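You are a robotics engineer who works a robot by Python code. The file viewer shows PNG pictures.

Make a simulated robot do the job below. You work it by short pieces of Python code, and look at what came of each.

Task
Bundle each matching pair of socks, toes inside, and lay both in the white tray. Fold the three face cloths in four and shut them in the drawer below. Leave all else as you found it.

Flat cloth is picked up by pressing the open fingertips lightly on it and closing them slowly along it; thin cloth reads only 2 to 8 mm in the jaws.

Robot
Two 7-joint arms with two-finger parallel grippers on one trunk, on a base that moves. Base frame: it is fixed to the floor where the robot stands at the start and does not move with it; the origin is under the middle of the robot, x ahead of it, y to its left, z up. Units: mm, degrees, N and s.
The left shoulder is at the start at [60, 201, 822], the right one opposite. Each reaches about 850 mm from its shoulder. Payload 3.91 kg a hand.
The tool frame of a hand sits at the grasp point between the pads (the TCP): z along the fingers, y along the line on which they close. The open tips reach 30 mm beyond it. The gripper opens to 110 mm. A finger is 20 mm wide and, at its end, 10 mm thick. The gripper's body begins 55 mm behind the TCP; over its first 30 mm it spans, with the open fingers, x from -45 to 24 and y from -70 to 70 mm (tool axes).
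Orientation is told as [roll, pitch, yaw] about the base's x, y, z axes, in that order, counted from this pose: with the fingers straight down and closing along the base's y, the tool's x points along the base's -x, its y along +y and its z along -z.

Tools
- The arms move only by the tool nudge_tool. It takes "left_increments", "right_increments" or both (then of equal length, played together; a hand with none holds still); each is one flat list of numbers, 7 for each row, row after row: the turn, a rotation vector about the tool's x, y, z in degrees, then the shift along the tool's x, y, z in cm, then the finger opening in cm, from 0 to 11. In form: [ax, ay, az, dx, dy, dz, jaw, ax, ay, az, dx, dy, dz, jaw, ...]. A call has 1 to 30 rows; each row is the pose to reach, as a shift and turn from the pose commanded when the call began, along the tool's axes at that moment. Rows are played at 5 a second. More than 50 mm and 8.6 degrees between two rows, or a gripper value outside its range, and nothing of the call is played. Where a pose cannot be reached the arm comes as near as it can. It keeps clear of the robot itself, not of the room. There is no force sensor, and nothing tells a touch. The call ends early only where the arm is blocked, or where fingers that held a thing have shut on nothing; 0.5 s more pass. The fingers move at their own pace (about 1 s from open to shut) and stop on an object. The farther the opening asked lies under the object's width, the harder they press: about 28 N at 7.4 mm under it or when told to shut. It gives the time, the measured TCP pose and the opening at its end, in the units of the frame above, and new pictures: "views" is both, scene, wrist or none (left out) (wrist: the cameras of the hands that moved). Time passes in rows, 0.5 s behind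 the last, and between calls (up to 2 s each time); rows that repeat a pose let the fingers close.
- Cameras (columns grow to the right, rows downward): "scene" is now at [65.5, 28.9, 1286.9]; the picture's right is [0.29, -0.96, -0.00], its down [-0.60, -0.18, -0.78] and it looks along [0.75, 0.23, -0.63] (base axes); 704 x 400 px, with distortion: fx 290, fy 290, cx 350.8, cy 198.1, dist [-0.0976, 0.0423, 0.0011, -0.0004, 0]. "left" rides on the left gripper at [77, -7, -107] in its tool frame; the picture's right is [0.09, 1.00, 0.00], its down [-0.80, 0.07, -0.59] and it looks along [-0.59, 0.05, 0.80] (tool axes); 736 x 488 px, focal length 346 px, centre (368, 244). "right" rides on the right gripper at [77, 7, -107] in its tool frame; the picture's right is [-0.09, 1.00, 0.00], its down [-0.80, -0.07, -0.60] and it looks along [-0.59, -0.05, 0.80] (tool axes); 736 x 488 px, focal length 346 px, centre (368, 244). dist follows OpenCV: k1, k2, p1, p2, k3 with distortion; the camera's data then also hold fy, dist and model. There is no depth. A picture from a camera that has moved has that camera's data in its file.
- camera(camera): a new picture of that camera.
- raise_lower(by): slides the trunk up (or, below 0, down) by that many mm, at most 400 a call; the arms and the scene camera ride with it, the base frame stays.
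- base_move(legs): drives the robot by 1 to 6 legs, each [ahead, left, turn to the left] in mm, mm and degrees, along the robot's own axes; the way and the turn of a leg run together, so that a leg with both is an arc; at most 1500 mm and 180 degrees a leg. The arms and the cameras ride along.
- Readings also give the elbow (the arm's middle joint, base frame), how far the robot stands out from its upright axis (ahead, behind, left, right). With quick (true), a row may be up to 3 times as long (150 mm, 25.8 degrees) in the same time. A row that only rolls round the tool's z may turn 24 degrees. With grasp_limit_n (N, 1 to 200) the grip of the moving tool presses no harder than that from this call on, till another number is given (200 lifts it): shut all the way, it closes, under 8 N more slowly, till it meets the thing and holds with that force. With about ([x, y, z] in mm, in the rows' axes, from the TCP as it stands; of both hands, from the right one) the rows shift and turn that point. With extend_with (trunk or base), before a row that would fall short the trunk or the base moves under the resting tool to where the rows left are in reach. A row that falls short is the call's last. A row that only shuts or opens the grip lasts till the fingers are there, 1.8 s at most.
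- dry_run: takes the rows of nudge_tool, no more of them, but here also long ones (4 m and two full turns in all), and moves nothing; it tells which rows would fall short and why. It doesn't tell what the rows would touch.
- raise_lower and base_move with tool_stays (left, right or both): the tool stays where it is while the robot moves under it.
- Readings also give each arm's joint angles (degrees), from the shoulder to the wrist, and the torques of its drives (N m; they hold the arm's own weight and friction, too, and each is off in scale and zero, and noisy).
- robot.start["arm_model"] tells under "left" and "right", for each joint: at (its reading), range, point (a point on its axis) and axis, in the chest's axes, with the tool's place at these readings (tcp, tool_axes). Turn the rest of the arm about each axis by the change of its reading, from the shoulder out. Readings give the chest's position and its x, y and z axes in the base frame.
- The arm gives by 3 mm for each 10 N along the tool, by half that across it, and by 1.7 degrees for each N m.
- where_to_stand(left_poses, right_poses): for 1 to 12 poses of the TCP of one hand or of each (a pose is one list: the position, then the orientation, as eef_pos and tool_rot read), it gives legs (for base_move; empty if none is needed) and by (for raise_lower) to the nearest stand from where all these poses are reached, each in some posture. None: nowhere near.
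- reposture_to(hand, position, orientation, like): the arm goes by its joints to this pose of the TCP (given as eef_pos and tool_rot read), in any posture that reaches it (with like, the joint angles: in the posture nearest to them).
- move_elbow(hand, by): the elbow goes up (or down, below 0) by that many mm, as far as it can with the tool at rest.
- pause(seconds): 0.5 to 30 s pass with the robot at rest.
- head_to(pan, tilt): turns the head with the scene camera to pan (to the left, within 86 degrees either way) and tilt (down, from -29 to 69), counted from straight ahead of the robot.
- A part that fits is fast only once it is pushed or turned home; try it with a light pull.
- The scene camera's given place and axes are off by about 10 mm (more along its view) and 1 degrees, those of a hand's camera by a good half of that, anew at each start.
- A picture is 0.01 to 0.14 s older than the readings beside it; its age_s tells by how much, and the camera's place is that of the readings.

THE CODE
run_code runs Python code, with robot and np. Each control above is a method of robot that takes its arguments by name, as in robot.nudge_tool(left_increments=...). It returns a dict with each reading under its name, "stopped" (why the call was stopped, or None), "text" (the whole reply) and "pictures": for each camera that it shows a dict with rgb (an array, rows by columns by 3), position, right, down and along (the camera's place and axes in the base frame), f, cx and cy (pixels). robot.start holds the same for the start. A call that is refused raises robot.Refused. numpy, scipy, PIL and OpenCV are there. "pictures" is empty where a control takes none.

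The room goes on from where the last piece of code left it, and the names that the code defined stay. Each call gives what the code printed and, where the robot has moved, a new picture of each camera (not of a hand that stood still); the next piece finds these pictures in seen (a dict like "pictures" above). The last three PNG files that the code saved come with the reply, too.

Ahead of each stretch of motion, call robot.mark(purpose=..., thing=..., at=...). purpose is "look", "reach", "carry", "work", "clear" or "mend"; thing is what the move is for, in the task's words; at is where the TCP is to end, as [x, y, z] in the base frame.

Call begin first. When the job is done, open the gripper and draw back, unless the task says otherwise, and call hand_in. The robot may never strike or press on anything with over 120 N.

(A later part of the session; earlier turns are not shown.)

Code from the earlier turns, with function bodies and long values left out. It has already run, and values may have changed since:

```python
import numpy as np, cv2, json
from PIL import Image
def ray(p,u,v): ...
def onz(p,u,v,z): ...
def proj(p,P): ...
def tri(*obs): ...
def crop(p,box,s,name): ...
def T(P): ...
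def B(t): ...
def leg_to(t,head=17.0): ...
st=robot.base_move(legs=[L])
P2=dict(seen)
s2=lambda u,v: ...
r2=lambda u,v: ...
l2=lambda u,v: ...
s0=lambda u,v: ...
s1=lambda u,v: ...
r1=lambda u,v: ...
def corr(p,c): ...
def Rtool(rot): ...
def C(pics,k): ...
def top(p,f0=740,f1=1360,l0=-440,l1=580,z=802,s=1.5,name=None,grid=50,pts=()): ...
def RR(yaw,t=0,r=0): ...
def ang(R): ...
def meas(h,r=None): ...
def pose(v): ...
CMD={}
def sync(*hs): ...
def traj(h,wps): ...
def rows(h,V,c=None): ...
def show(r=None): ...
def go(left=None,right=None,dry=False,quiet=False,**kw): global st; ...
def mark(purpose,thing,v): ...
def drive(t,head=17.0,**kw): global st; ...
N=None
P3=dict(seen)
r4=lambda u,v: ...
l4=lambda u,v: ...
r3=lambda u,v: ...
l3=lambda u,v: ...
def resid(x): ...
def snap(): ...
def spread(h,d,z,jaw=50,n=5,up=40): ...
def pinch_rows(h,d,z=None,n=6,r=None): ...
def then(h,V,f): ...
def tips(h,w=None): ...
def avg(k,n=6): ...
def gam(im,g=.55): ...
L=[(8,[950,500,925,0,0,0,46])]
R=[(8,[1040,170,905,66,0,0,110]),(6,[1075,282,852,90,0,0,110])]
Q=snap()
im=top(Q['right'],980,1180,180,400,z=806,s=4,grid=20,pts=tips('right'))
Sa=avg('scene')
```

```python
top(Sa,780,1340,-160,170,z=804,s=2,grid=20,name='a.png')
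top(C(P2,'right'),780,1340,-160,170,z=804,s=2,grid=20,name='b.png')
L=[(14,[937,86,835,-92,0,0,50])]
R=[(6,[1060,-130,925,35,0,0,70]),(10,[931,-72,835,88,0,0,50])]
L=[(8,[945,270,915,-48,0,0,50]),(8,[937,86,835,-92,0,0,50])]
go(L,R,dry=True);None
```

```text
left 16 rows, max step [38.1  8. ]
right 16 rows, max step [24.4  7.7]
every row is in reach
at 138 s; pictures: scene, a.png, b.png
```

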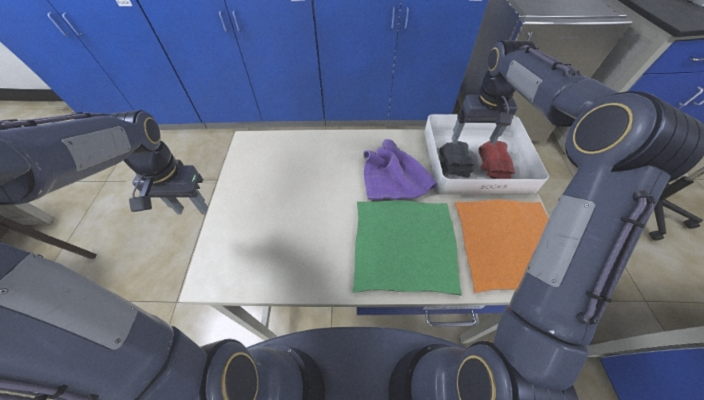

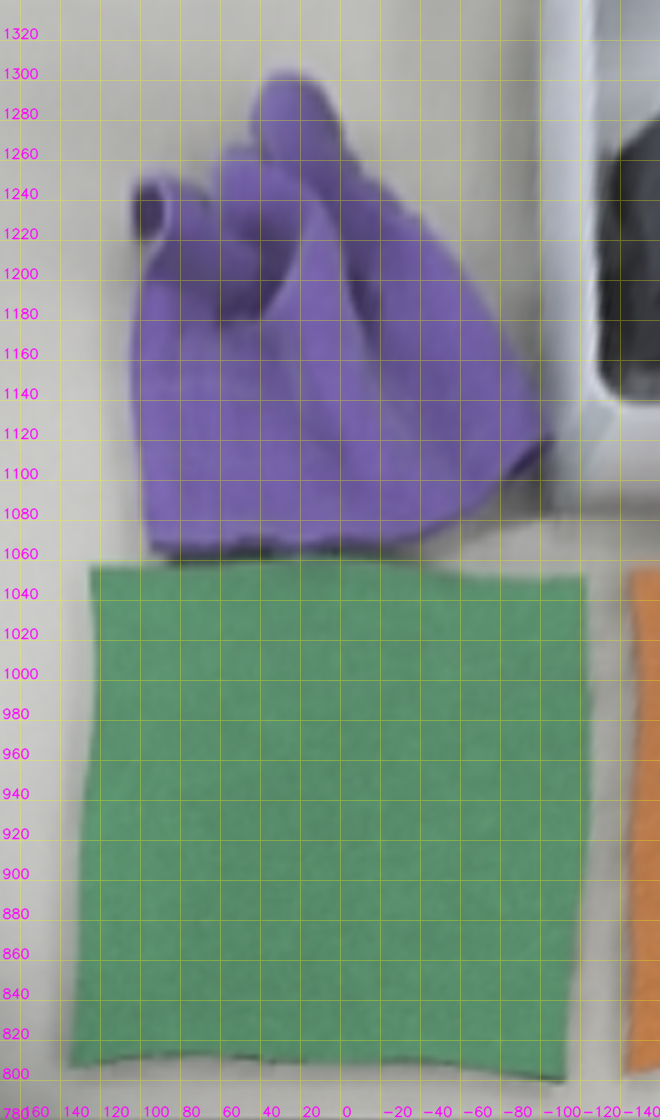

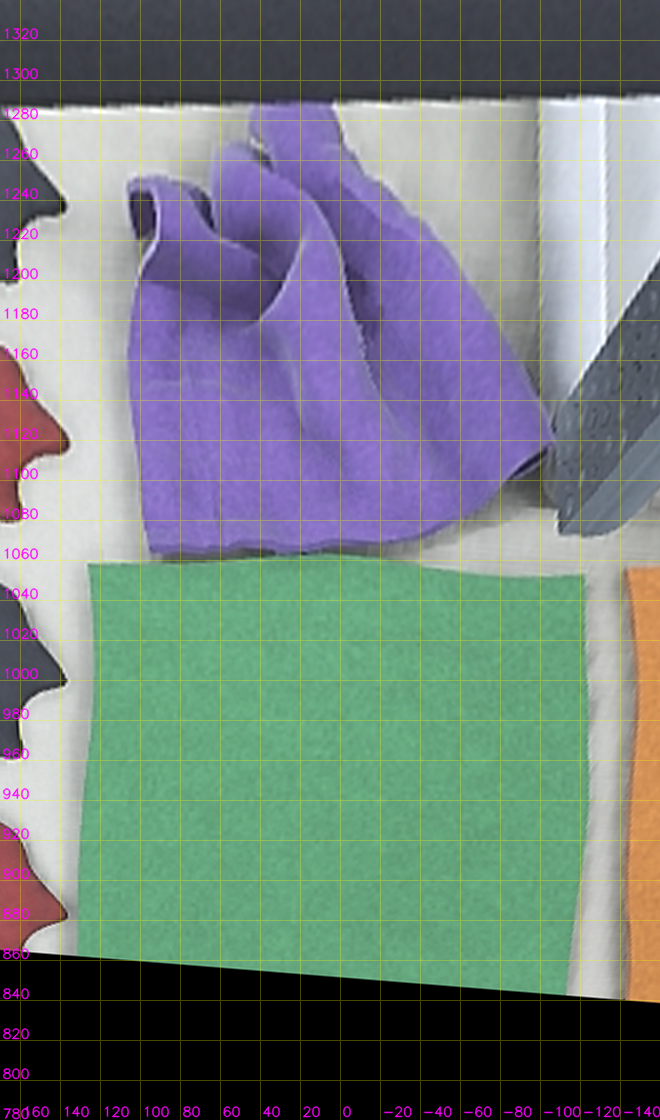

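```python
mark('reach','green face cloth',[937,86,835])
go(L,R)
Q=snap()
Image.fromarray(np.hstack([top(Q[h],780,1080,-150,160,z=804,s=2.5,grid=20,pts=tips(h)) for h in ('left','right')])).save('a.png')
```

```text
t 141.9 stopped None chest z 1022.2
  left [935.9  86.2 835.9 -92.   -0.2  -0.1  50.4] err [-1.1  0.2  0.9] q [-23, 49, 19, 101, -40, 52, -25] tq [-3.62, -14.21, 2.95, -4.01, 0.08, -0.09]
  right [930.3 -72.2 836.4  88.   -0.   -0.1  51. ] err [-0.7 -0.2  1.4] q [12, 27, 18, 119, -42, 45, -50] tq [-2.7, -10.49, 1.33, -5.54, 0.0, 0.0]
at 142 s; pictures: scene, right, left, a.png
```

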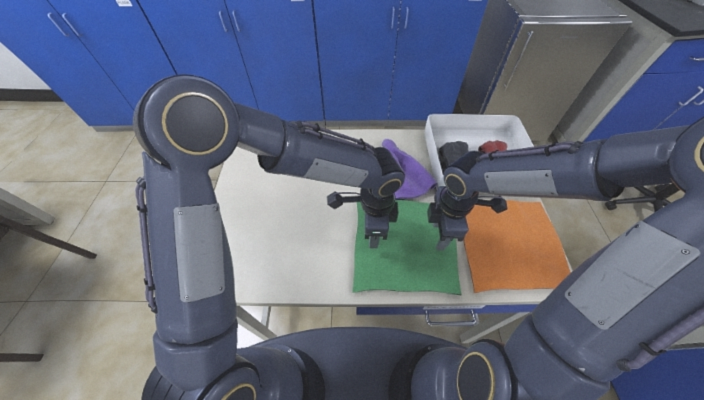

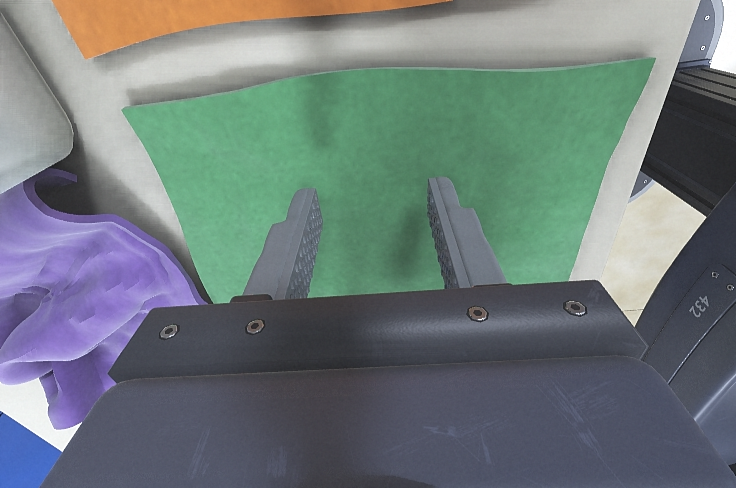

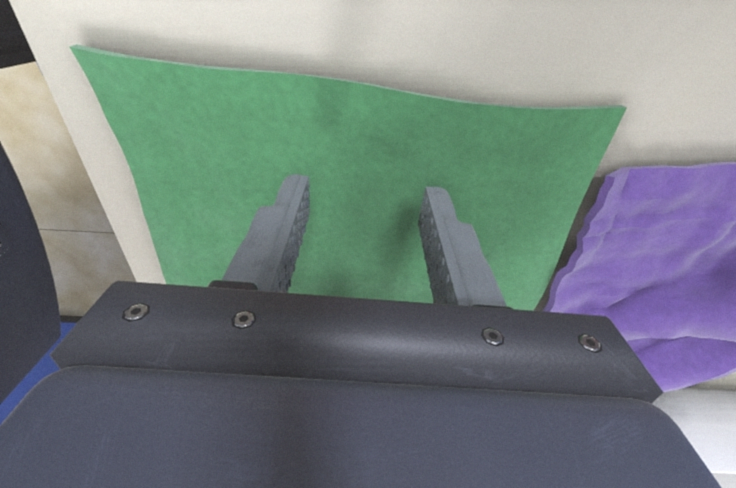

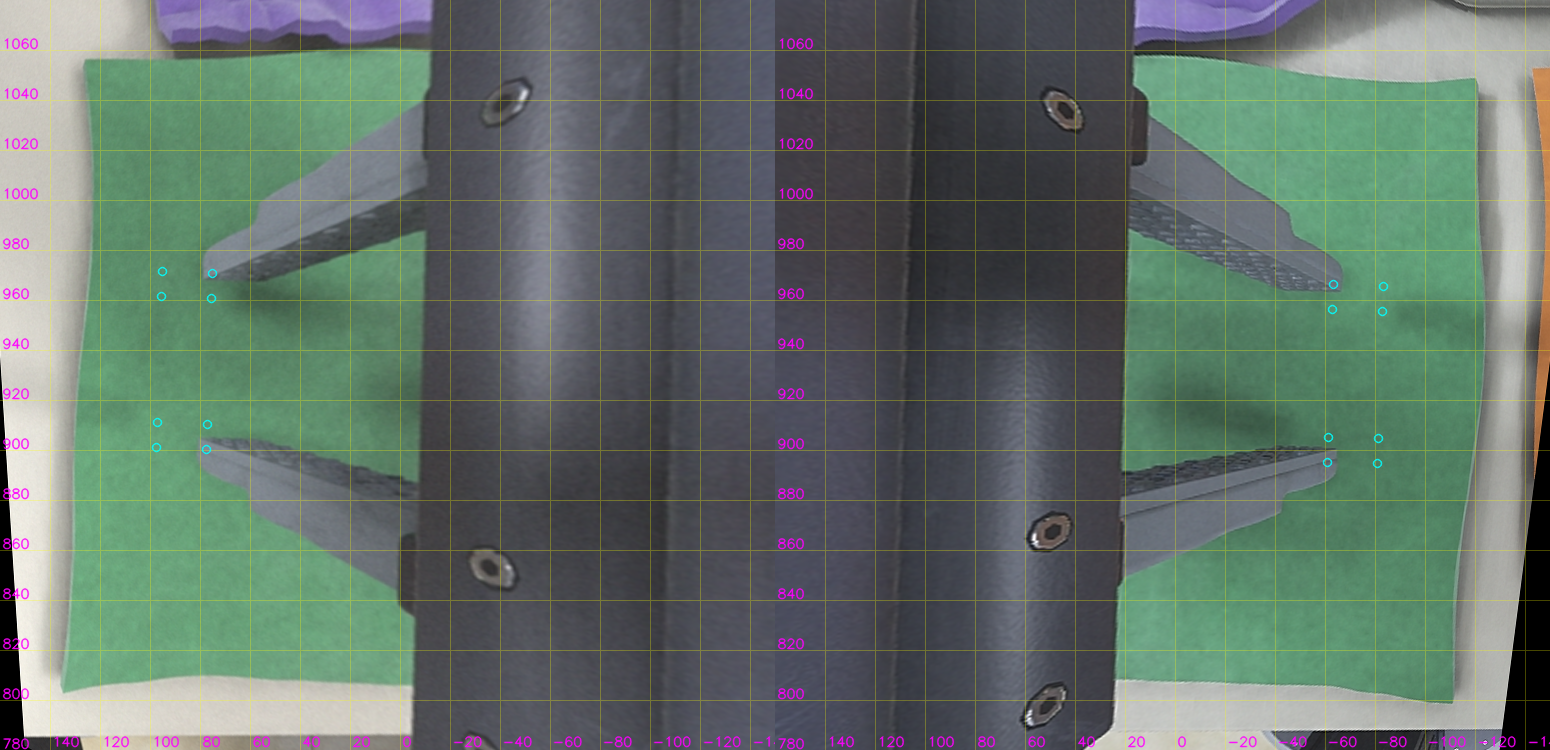

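```python
mark('reach','green face cloth',[932,86,803])
def cl(z,j0=50): return [(1,[N,N,z,N,N,N,j0*.6]),(1,[N,N,z,N,N,N,j0*.3]),(1,[N,N,z,N,N,N,0])]
go([(5,[933,86,799.3]),(1,[])],[(5,[926.3,-72,799]),(1,[])])
go(cl(799.8),cl(799.5))
```

```text
t 143.6 stopped None chest z 1022.3
  left [932.2  86.7 803.3 -92.   -0.3   0.1  50.3] err [-0.8  0.7  4. ] q [-23, 53, 16, 102, -42, 47, -22] tq [-3.6, -10.73, 2.49, -2.24, 0.27, -0.48]
  right [925.8 -72.1 803.3  88.    0.1  -0.3  47.5] err [-0.5 -0.1  4.3] q [11, 32, 15, 121, -48, 39, -46] tq [-2.24, -7.98, -0.05, -2.48, -0.02, -0.1]
t 150.4 stopped None chest z 1022.2
  left [932.7  85.9 803.4 -92.2   0.1   0.4   7. ] err [-0.3 -0.1  3.6] q [-23, 53, 16, 102, -43, 47, -22] tq [-3.11, -10.25, 1.95, -1.2, 0.4, -0.06]
  right [926.2 -72.4 803.6  87.9   0.2  -0.2   6.6] err [-0.1 -0.4  4.1] q [12, 32, 15, 121, -48, 39, -46] tq [-2.12, -8.5, 0.37, -2.83, 0.15, 0.2]
at 150 s; pictures: scene, right, left
```

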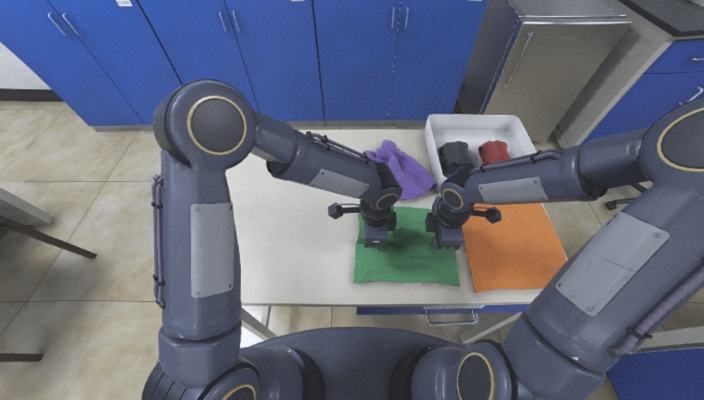

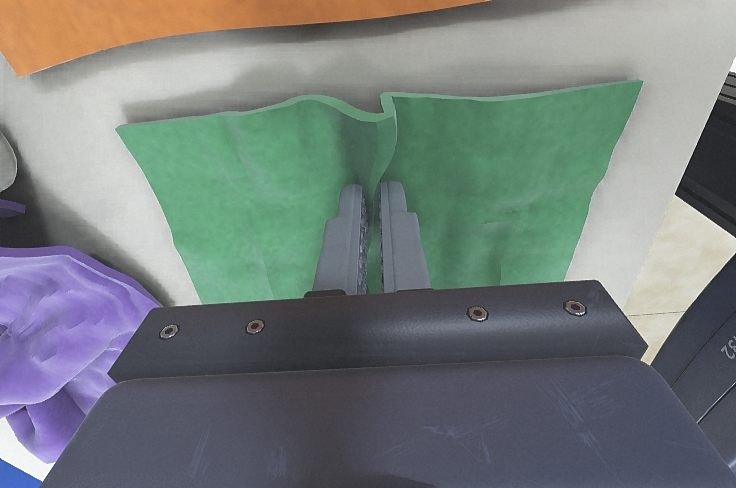

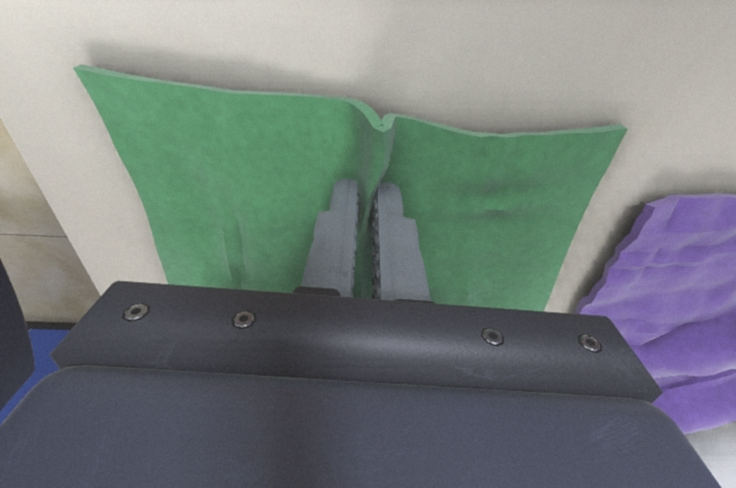

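```python
def two(ws,half,yaw_of=lambda a:a):
    """ws: (n, centre fw, centre lf, z, line yaw, roll toward robot) -> waypoints for both hands facing each other"""
    L=[];R=[]
    for n,f,l,z,a,r in ws:
        d=np.array([-np.sin(np.radians(a)),np.cos(np.radians(a))])*half
        L.append((n,[f+d[0],l+d[1],z,-90+a,0,-r])); R.append((n,[f-d[0],l-d[1],z-.3,90+a,0,r]))
    return L,R
mark('work','green face cloth',[830,419,925])
L,R=two([(5,927,12,900,-2.2,0),(3,910,70,935,-1.5,4),(8,828,340,922,0,25)],79.1)
go(L,R,dry=True); go(L,R)
Q=snap(); crop(Q['scene'],(170,150,400,330),5,'a.png')
```

```text
left 16 rows, max step [47.3  3.6]
right 16 rows, max step [47.1  3.6]
every row is in reach
t 154.8 stopped None chest z 1022.3
  left [826.6 419.  922.3 -90.   -0.1 -25.    6.1] err [-1.4 -0.1  0.3] q [19, 14, 13, 115, -24, 78, -80] tq [-2.28, -9.3, 1.79, -4.28, 0.15, 0.46]
  right [826.7 260.6 922.2  89.9  -0.   25.1   5.9] err [-1.3 -0.3  0.5] q [-27, 55, 33, 86, -17, 77, -22] tq [-3.26, -15.02, 2.52, -6.22, 0.6, 0.05]
at 155 s; pictures: scene, right, left, a.png
```

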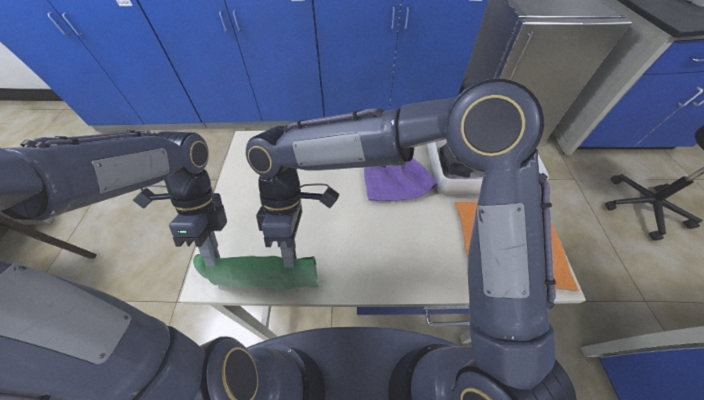

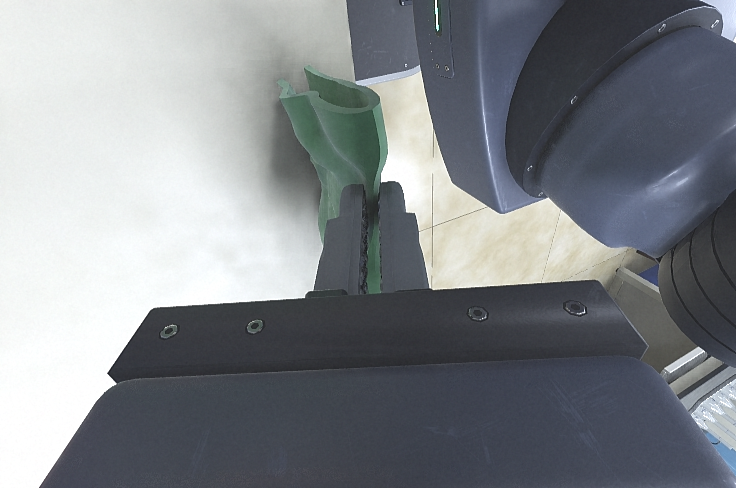

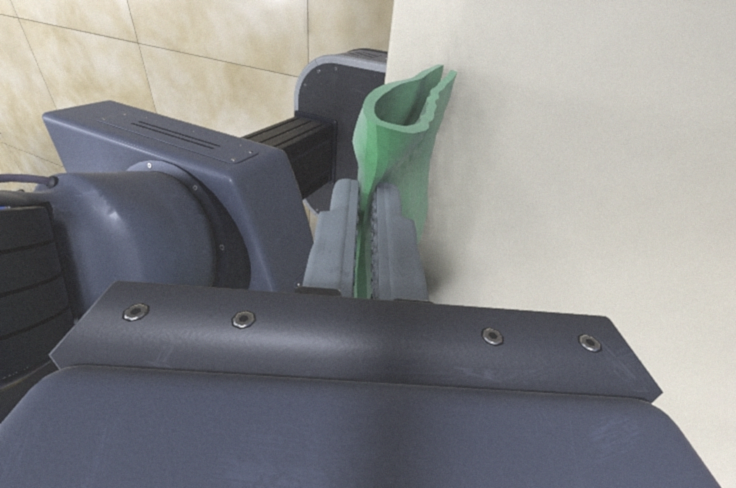

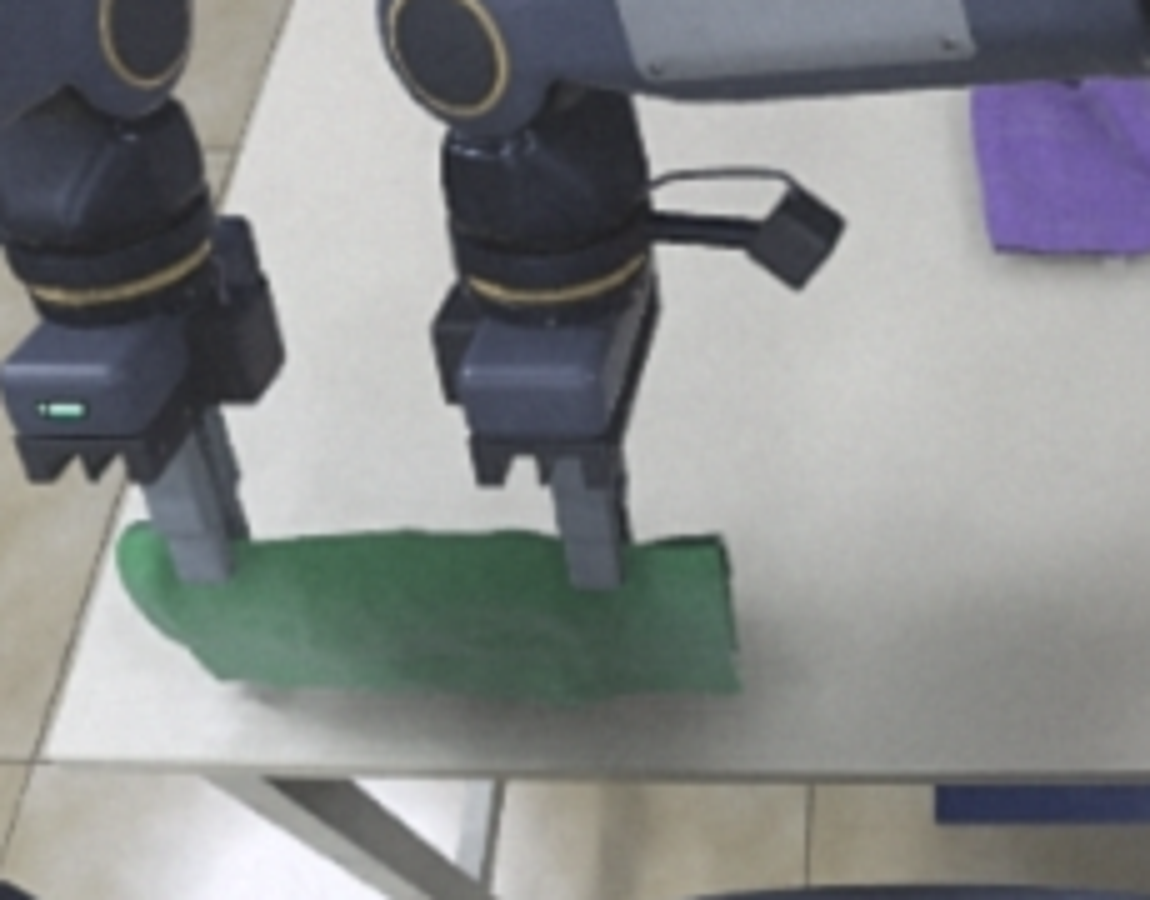

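```python
mark('work','green face cloth',[948,419,813])
L,R=two([(3,851,340,897,0,30),(3,893,340,858,0,35),(3,932,340,825,0,40),(2,947,340,812.5,0,42)],79.1)
go(L,R,dry=True); go(L,R)
Q=snap(); crop(Q['scene'],(170,150,400,330),5,'a.png')
```

```text
left 11 rows, max step [21.3  2. ]
right 11 rows, max step [21.3  2. ]
every row is in reach
t 158.0 stopped None chest z 1022.0
  left [945.7 419.2 813.  -89.9   0.1 -41.7   4.3] err [-1.3  0.1  0.5] q [17, 53, 10, 78, -28, 92, -80] tq [-4.51, -16.37, 2.36, -3.68, 0.1, 0.68]
  right [945.7 260.5 813.   90.   -0.1  42.2   5.9] err [-1.3 -0.4  0.8] q [-21, 85, 28, 46, -17, 98, -42] tq [-4.71, -19.35, 1.93, -5.49, 0.55, 0.47]
at 158 s; pictures: scene, right, left, a.png
```

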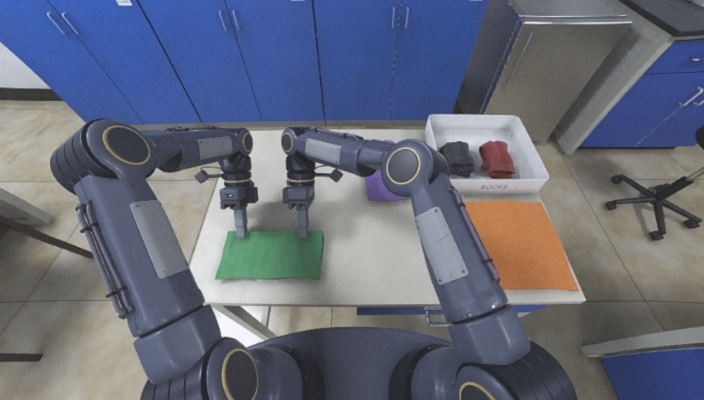

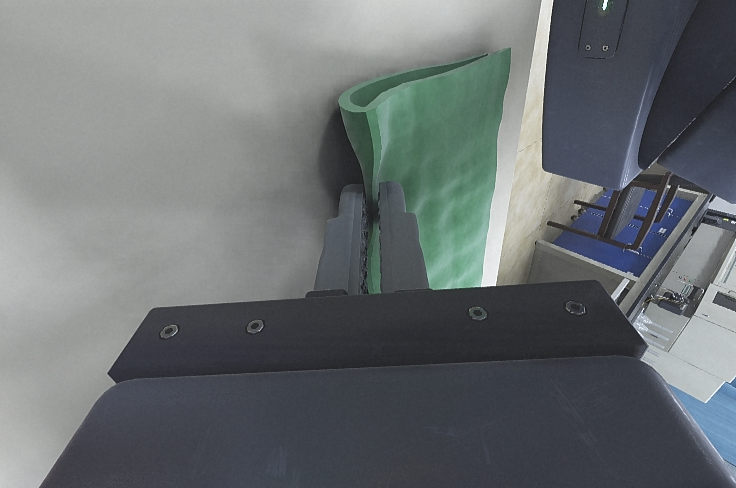

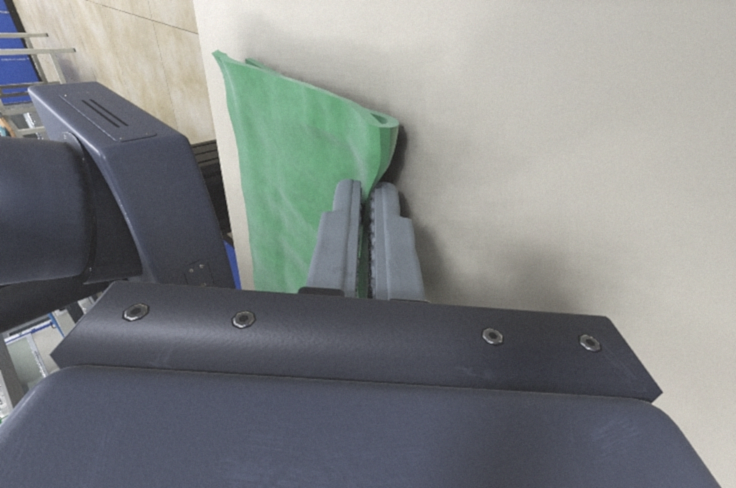

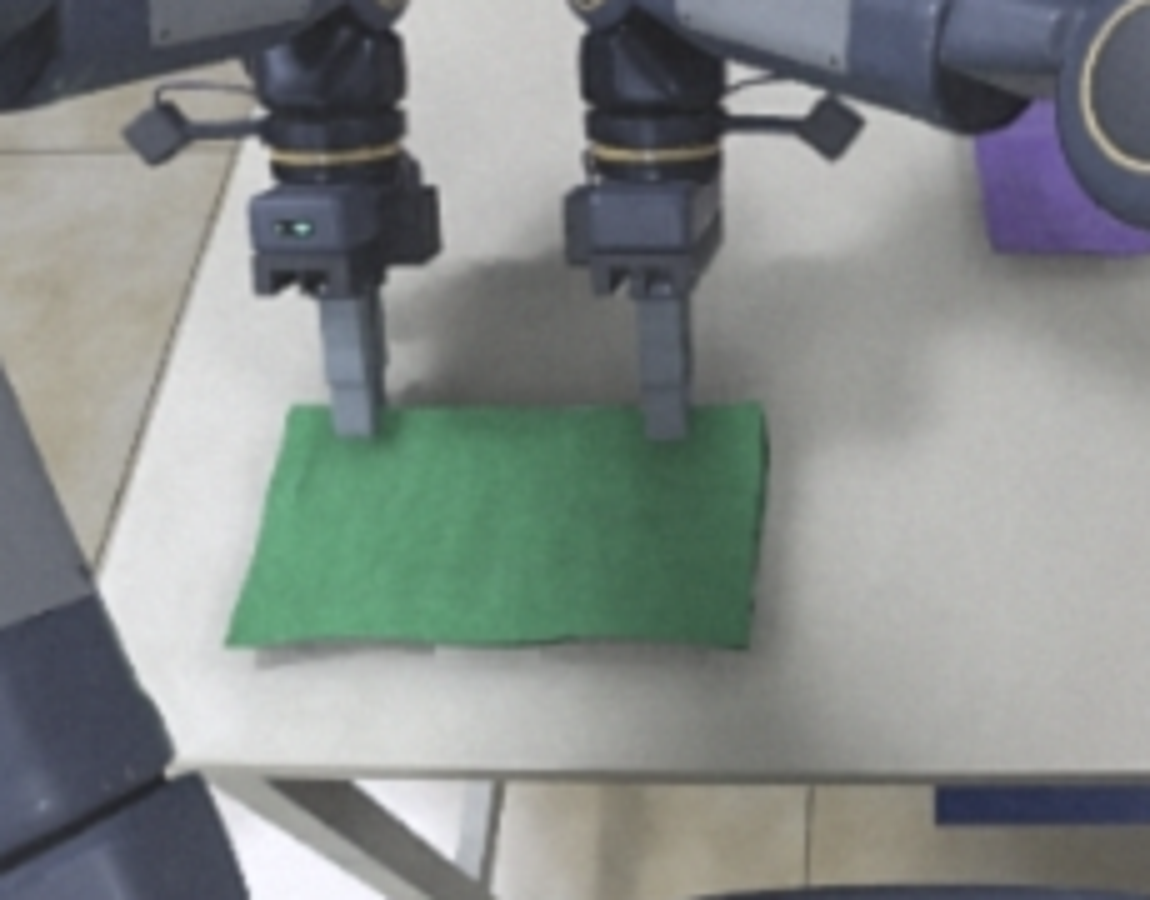

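```python
mark('clear','green face cloth',[1010,110,870])
def rel(c,sg):
    f,l,z=c[:3]
    return [(2,[f-7,l,z+7.5,N,N,N,28]),(1,[]),(3,[f+36,l,z+11,N,N,sg*40,28]),(3,[f+56,l-25,z+50,N,N,sg*26,36])]
L=rel(CMD['left'],-1)+[(9,[1020,130,870,-90,0,0,44])]
R=rel(CMD['right'],1)+[(9,[985,-70,860,90,0,0,44])]
go(L,R,dry=True); go(L,R)
Q5=Q=snap(); crop(Q['right'],(0,60,330,400),3,'a.png'); crop(Q['left'],(400,0,736,340),3,'b.png')
```

```text
left 18 rows, max step [40.9  5.7]
right 18 rows, max step [48.   5.7]
every row is in reach
t 162.9 stopped None chest z 1022.8
  left [1018.7  130.2  870.5  -89.8   -0.1   -0.1   44.3] err [-1.3  0.2  0.5] q [-17, 48, 16, 88, -34, 60, -40] tq [-4.47, -15.45, 2.96, -4.49, -0.01, -0.17]
  right [984.  -70.5 861.1  89.8   0.2   0.2  44.9] err [-1.  -0.5  1.1] q [11, 31, 20, 107, -38, 53, -58] tq [-3.65, -12.28, 1.82, -5.83, 0.11, -0.06]
at 163 s; pictures: scene, right, left, a.png, b.png
```

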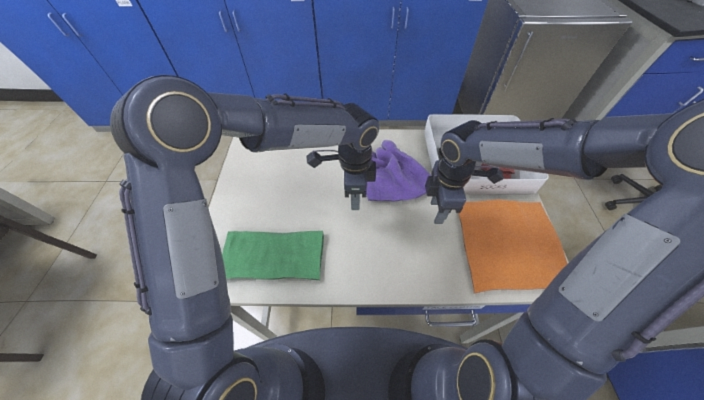

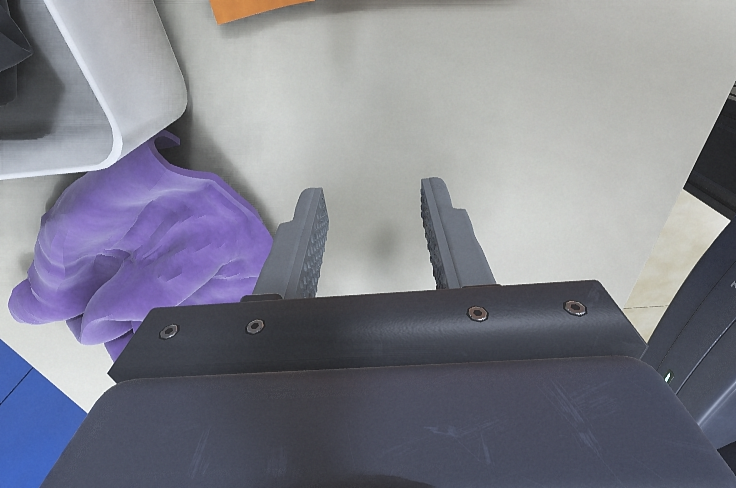

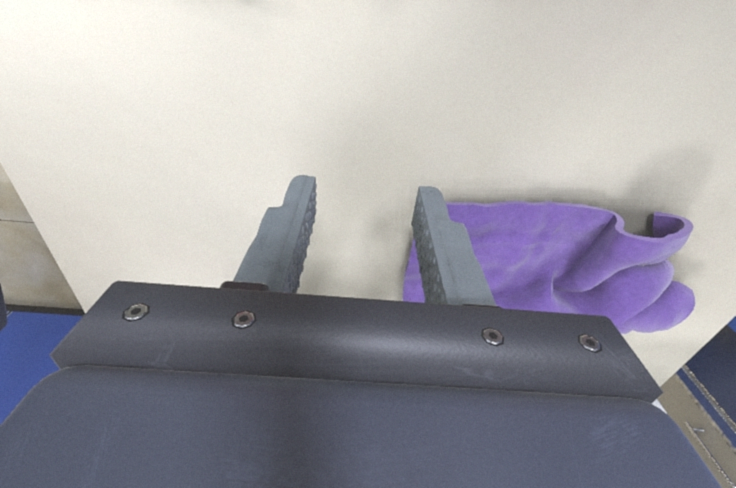

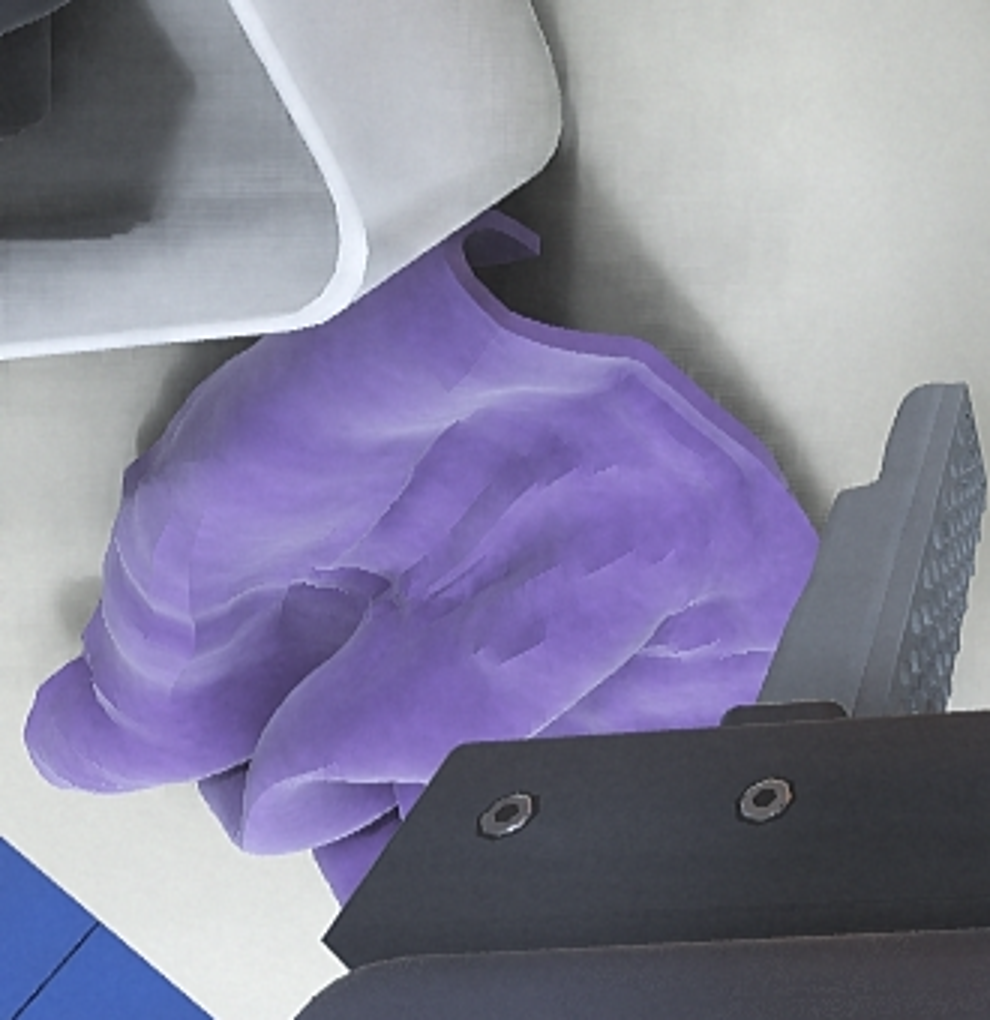

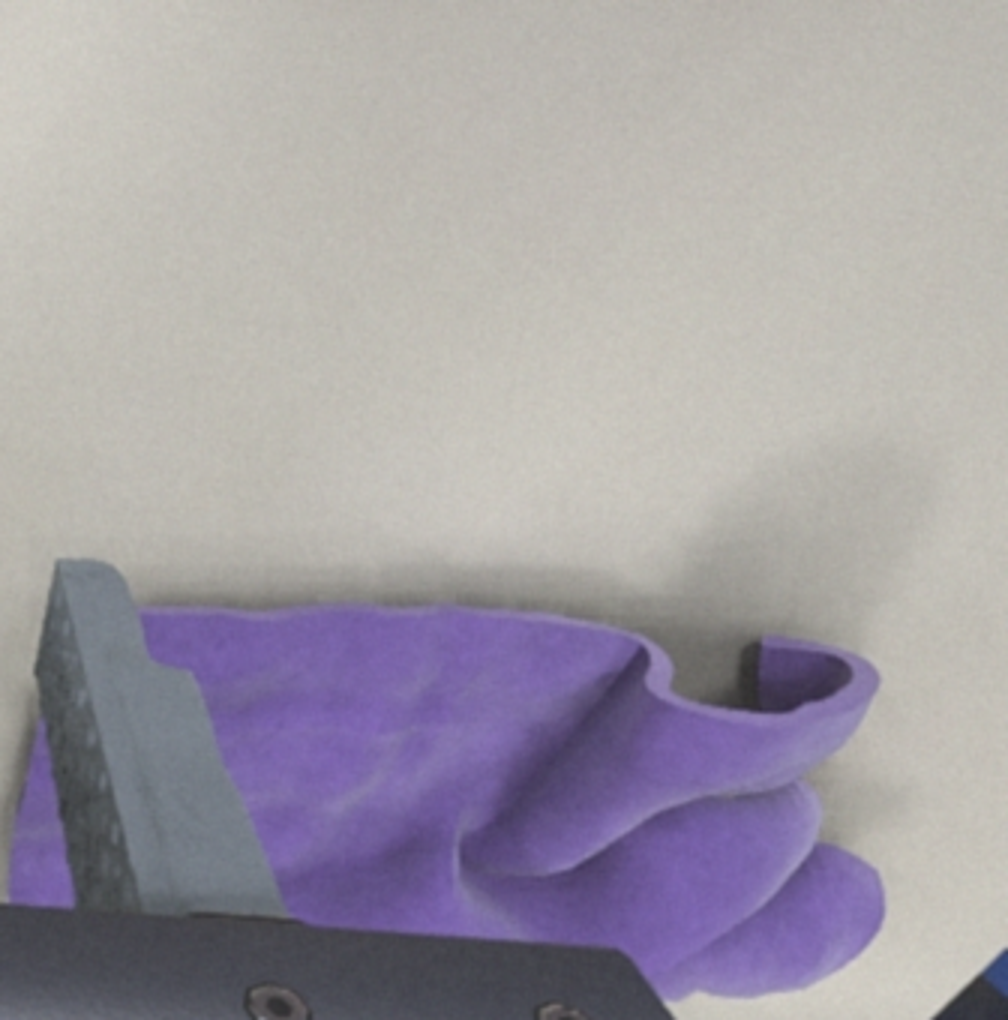

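```python
for uv in [(180,142),(163,130),(153,143),(167,169),(210,180),(250,213)]:
    print(uv,[T(onz(Q['right'],*uv,z)) for z in (803,815,830)])
Image.fromarray(np.hstack([top(p,1030,1230,-140,130,z=810,s=3,grid=20) for p in (C(P3,'right'),Q['right'])])).save('a.png')
top(Q['scene'],790,1010,180,500,z=806,s=3,grid=20,name='b.png');None
```

```text
(180, 142) [array([1096.9,  -88.1,  803. ]), array([1089.7,  -91.9,  815. ]), array([1080.8,  -96.8,  830. ])]
(163, 130) [array([1103.7,  -95.9,  803. ]), array([1096.1,  -99.3,  815. ]), array([1086.7, -103.6,  830. ])]
(153, 143) [array([1113.2,  -89. ,  803. ]), array([1105. ,  -92.8,  815. ]), array([1094.8,  -97.6,  830. ])]
(167, 169) [array([1112.3,  -72.2,  803. ]), array([1104.2,  -77. ,  815. ]), array([1094.1,  -83.1,  830. ])]
(210, 180) [array([1088.4,  -62.3,  803. ]), array([1081.7,  -67.7,  815. ]), array([1073.4,  -74.5,  830. ])]
(250, 213) [array([1070.5,  -35.8,  803. ]), array([1064.9,  -42.8,  815. ]), array([1057.9,  -51.6,  830. ])]
at 163 s; pictures: a.png, b.png
```

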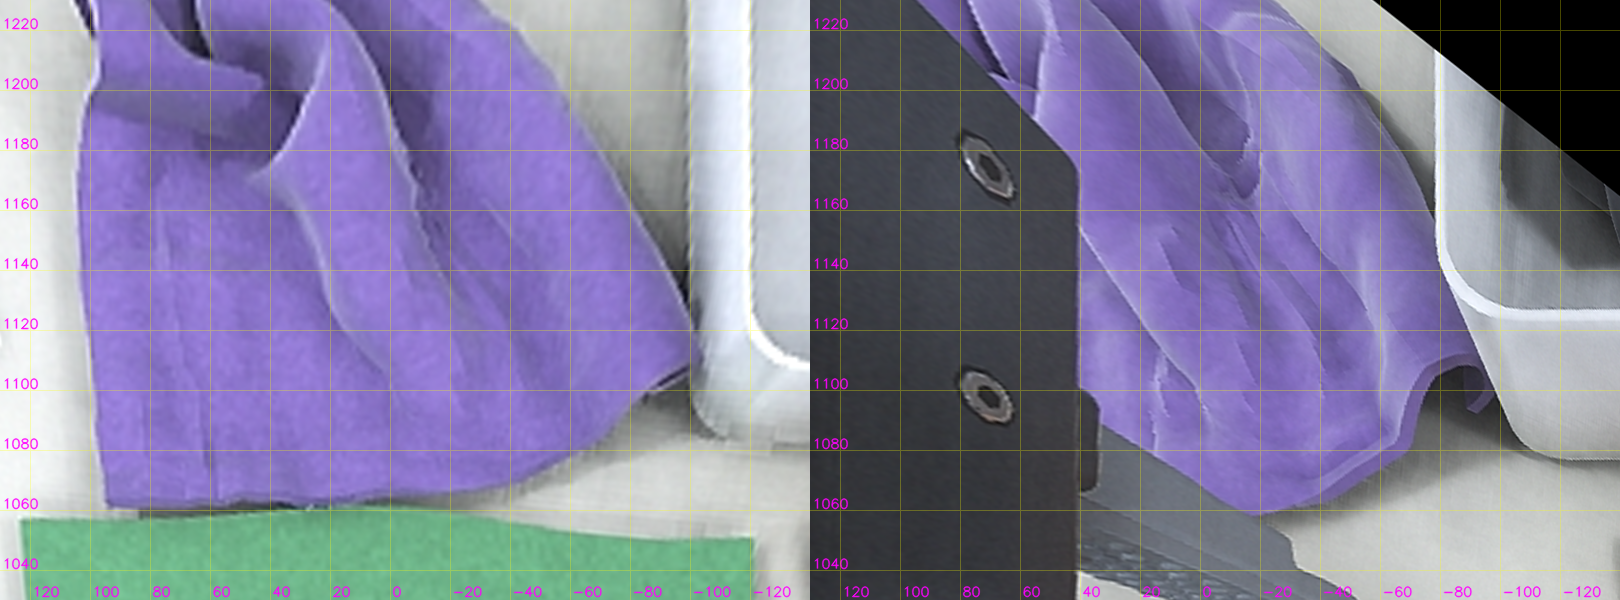

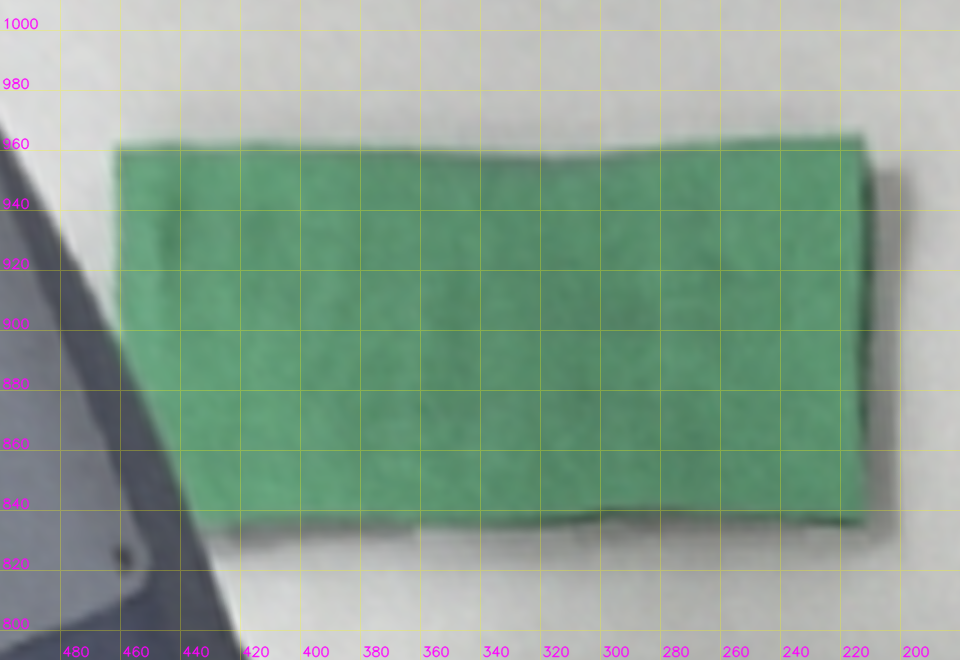

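```python
mark('reach','purple face cloth',[1094,78,830])
L=[(9,[1095,78,828,-90,10,0,46])]
R=[(5,[1060,-62,885,108,0,0,46]),(5,[1116,-57,850,122,0,0,46])]
go(L,R,dry=True); go(L,R)
Q=snap()
Image.fromarray(np.hstack([top(Q[h],1030,1230,-140,130,z=z,s=3,grid=20,pts=tips(h)) for h,z in (('left',805),('right',815))])).save('a.png')
```

```text
left 10 rows, max step [16.3  1.7]
right 10 rows, max step [20.7  4.7]
every row is in reach
t 165.2 stopped None chest z 1022.0
  left [1093.8   78.1  828.5  -89.9    9.9    0.    44.3] err [-1.2  0.1  0.5] q [-13, 62, 19, 70, -31, 58, -48] tq [-5.53, -18.1, 3.25, -4.42, 0.2, -0.25]
  right [1115.   -56.8  850.5  121.9    0.1    0.1   44.9] err [-1.   0.2  0.5] q [11, 50, 26, 76, -44, 67, -94] tq [-5.02, -17.16, 2.3, -6.23, 0.03, -0.02]
at 165 s; pictures: scene, right, left, a.png
```

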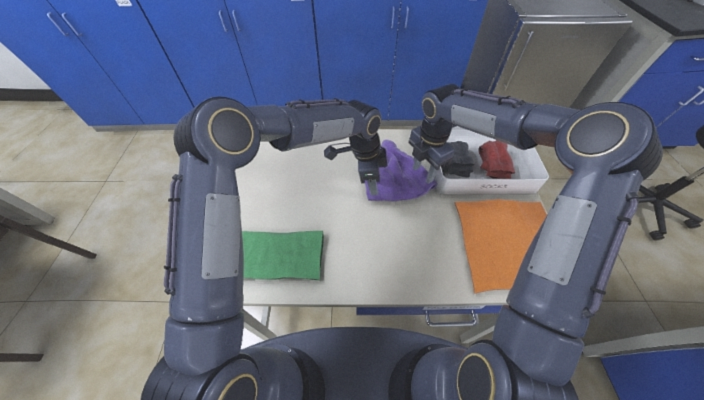

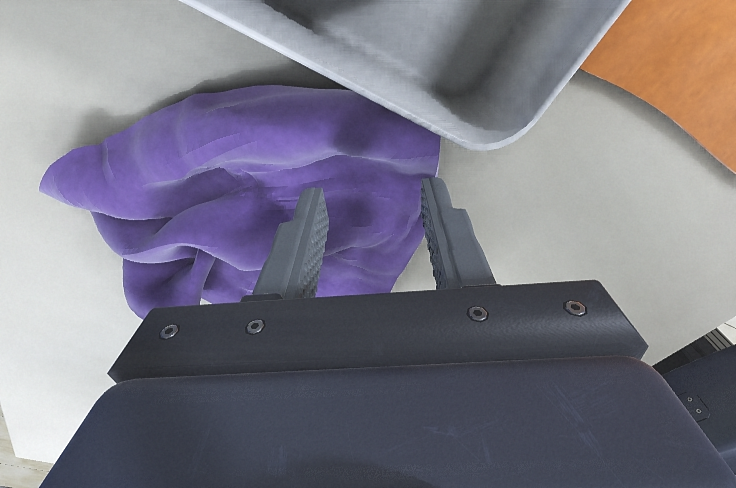

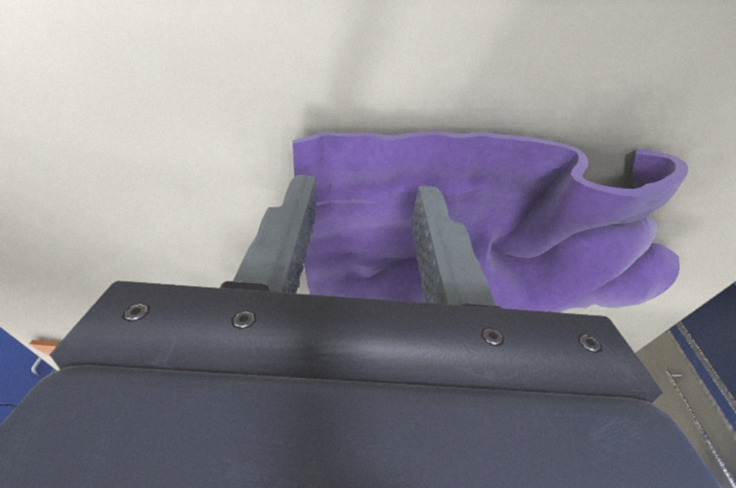

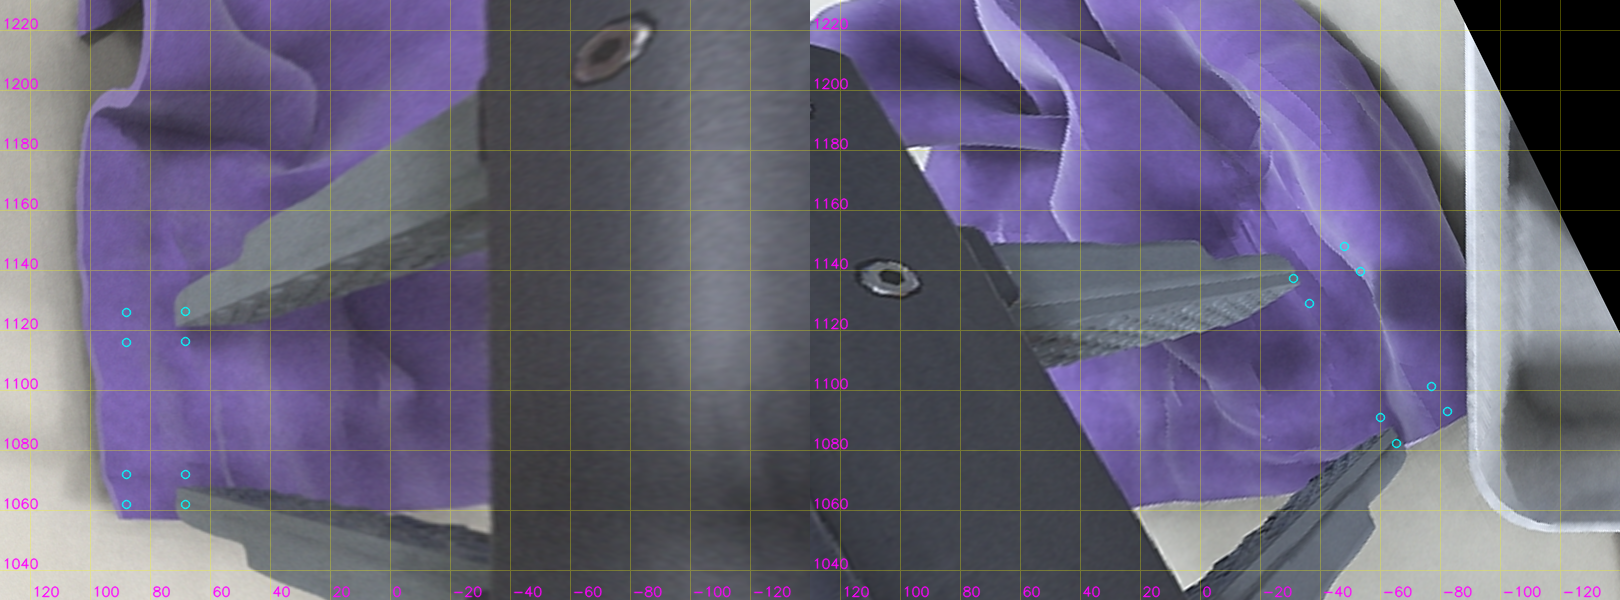

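```python
mark('reach','purple face cloth',[1094,76,805])
def cl(z,j0=50): return [(1,[N,N,z,N,N,N,j0*.5]),(1,[N,N,z,N,N,N,0])]
go([(6,[1094,76,801.2]),(1,[])]+cl(801.5,46),[(6,[1116,-56,799.5]),(1,[])]+cl(799.8,46))
```

```text
t 172.8 stopped None chest z 1022.1
  left [1092.9   75.9  805.2  -89.8   10.2   -0.1    6.1] err [-1.1 -0.1  3.7] q [-13, 64, 18, 70, -32, 55, -48] tq [-4.14, -15.7, 2.3, -3.75, -0.05, -0.12]
  right [1114.7  -56.3  803.8  121.8   -0.     0.     6. ] err [-1.3 -0.3  4. ] q [11, 55, 24, 77, -46, 62, -93] tq [-3.76, -14.1, 1.53, -5.01, -0.08, -0.28]
at 173 s; pictures: scene, right, left
```

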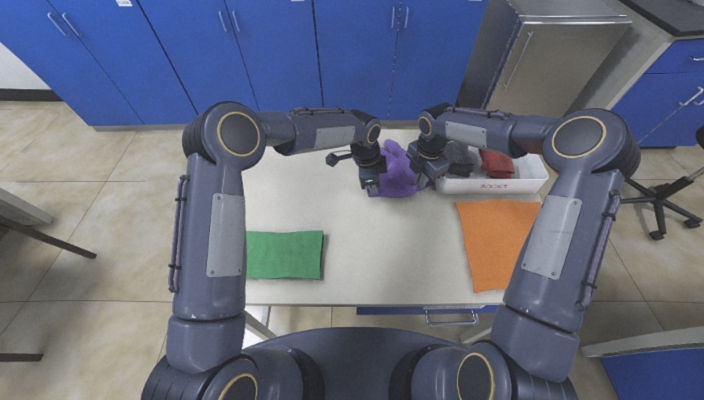

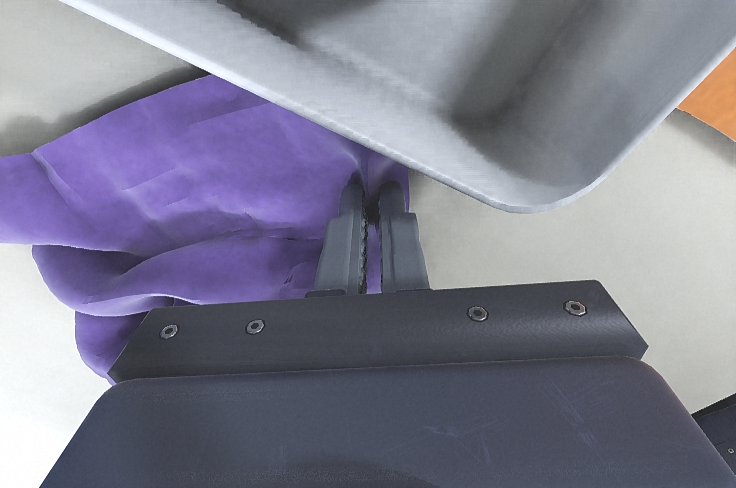

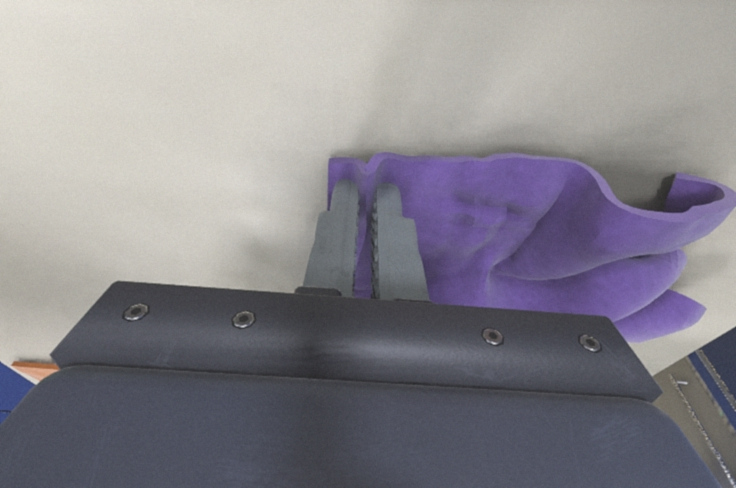

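```python
mark('work','purple face cloth',[1085,150,1040])
L=[(4,[1092,92,870,-90,10,0]),(7,[1085,150,1040,-90,10,0])]
R=[(4,[1106,-47,868,112,0,0]),(7,[1085,0,1038,90,0,0])]
go(L,R,dry=True); go(L,R)
Q=snap(); crop(Q['scene'],(280,60,500,240),5,'a.png')
```

```text
left 11 rows, max step [34.3  0. ]
right 11 rows, max step [33.9  4.2]
every row is in reach
t 175.6 stopped None chest z 1022.2
  left [1084.   150.2 1041.5  -89.8   10.2   -0.2    4.4] err [-1.   0.2  1.5] q [-12, 42, 25, 62, -25, 84, -55] tq [-4.57, -15.23, 2.94, -5.56, 0.27, -0.23]
  right [1083.5    0.2 1039.1   90.     0.2   -0.1    5.5] err [-1.5  0.2  1.1] q [-4, 37, 25, 66, -33, 89, -61] tq [-3.42, -14.94, 1.58, -8.0, 0.02, -0.02]
at 176 s; pictures: scene, right, left, a.png
```

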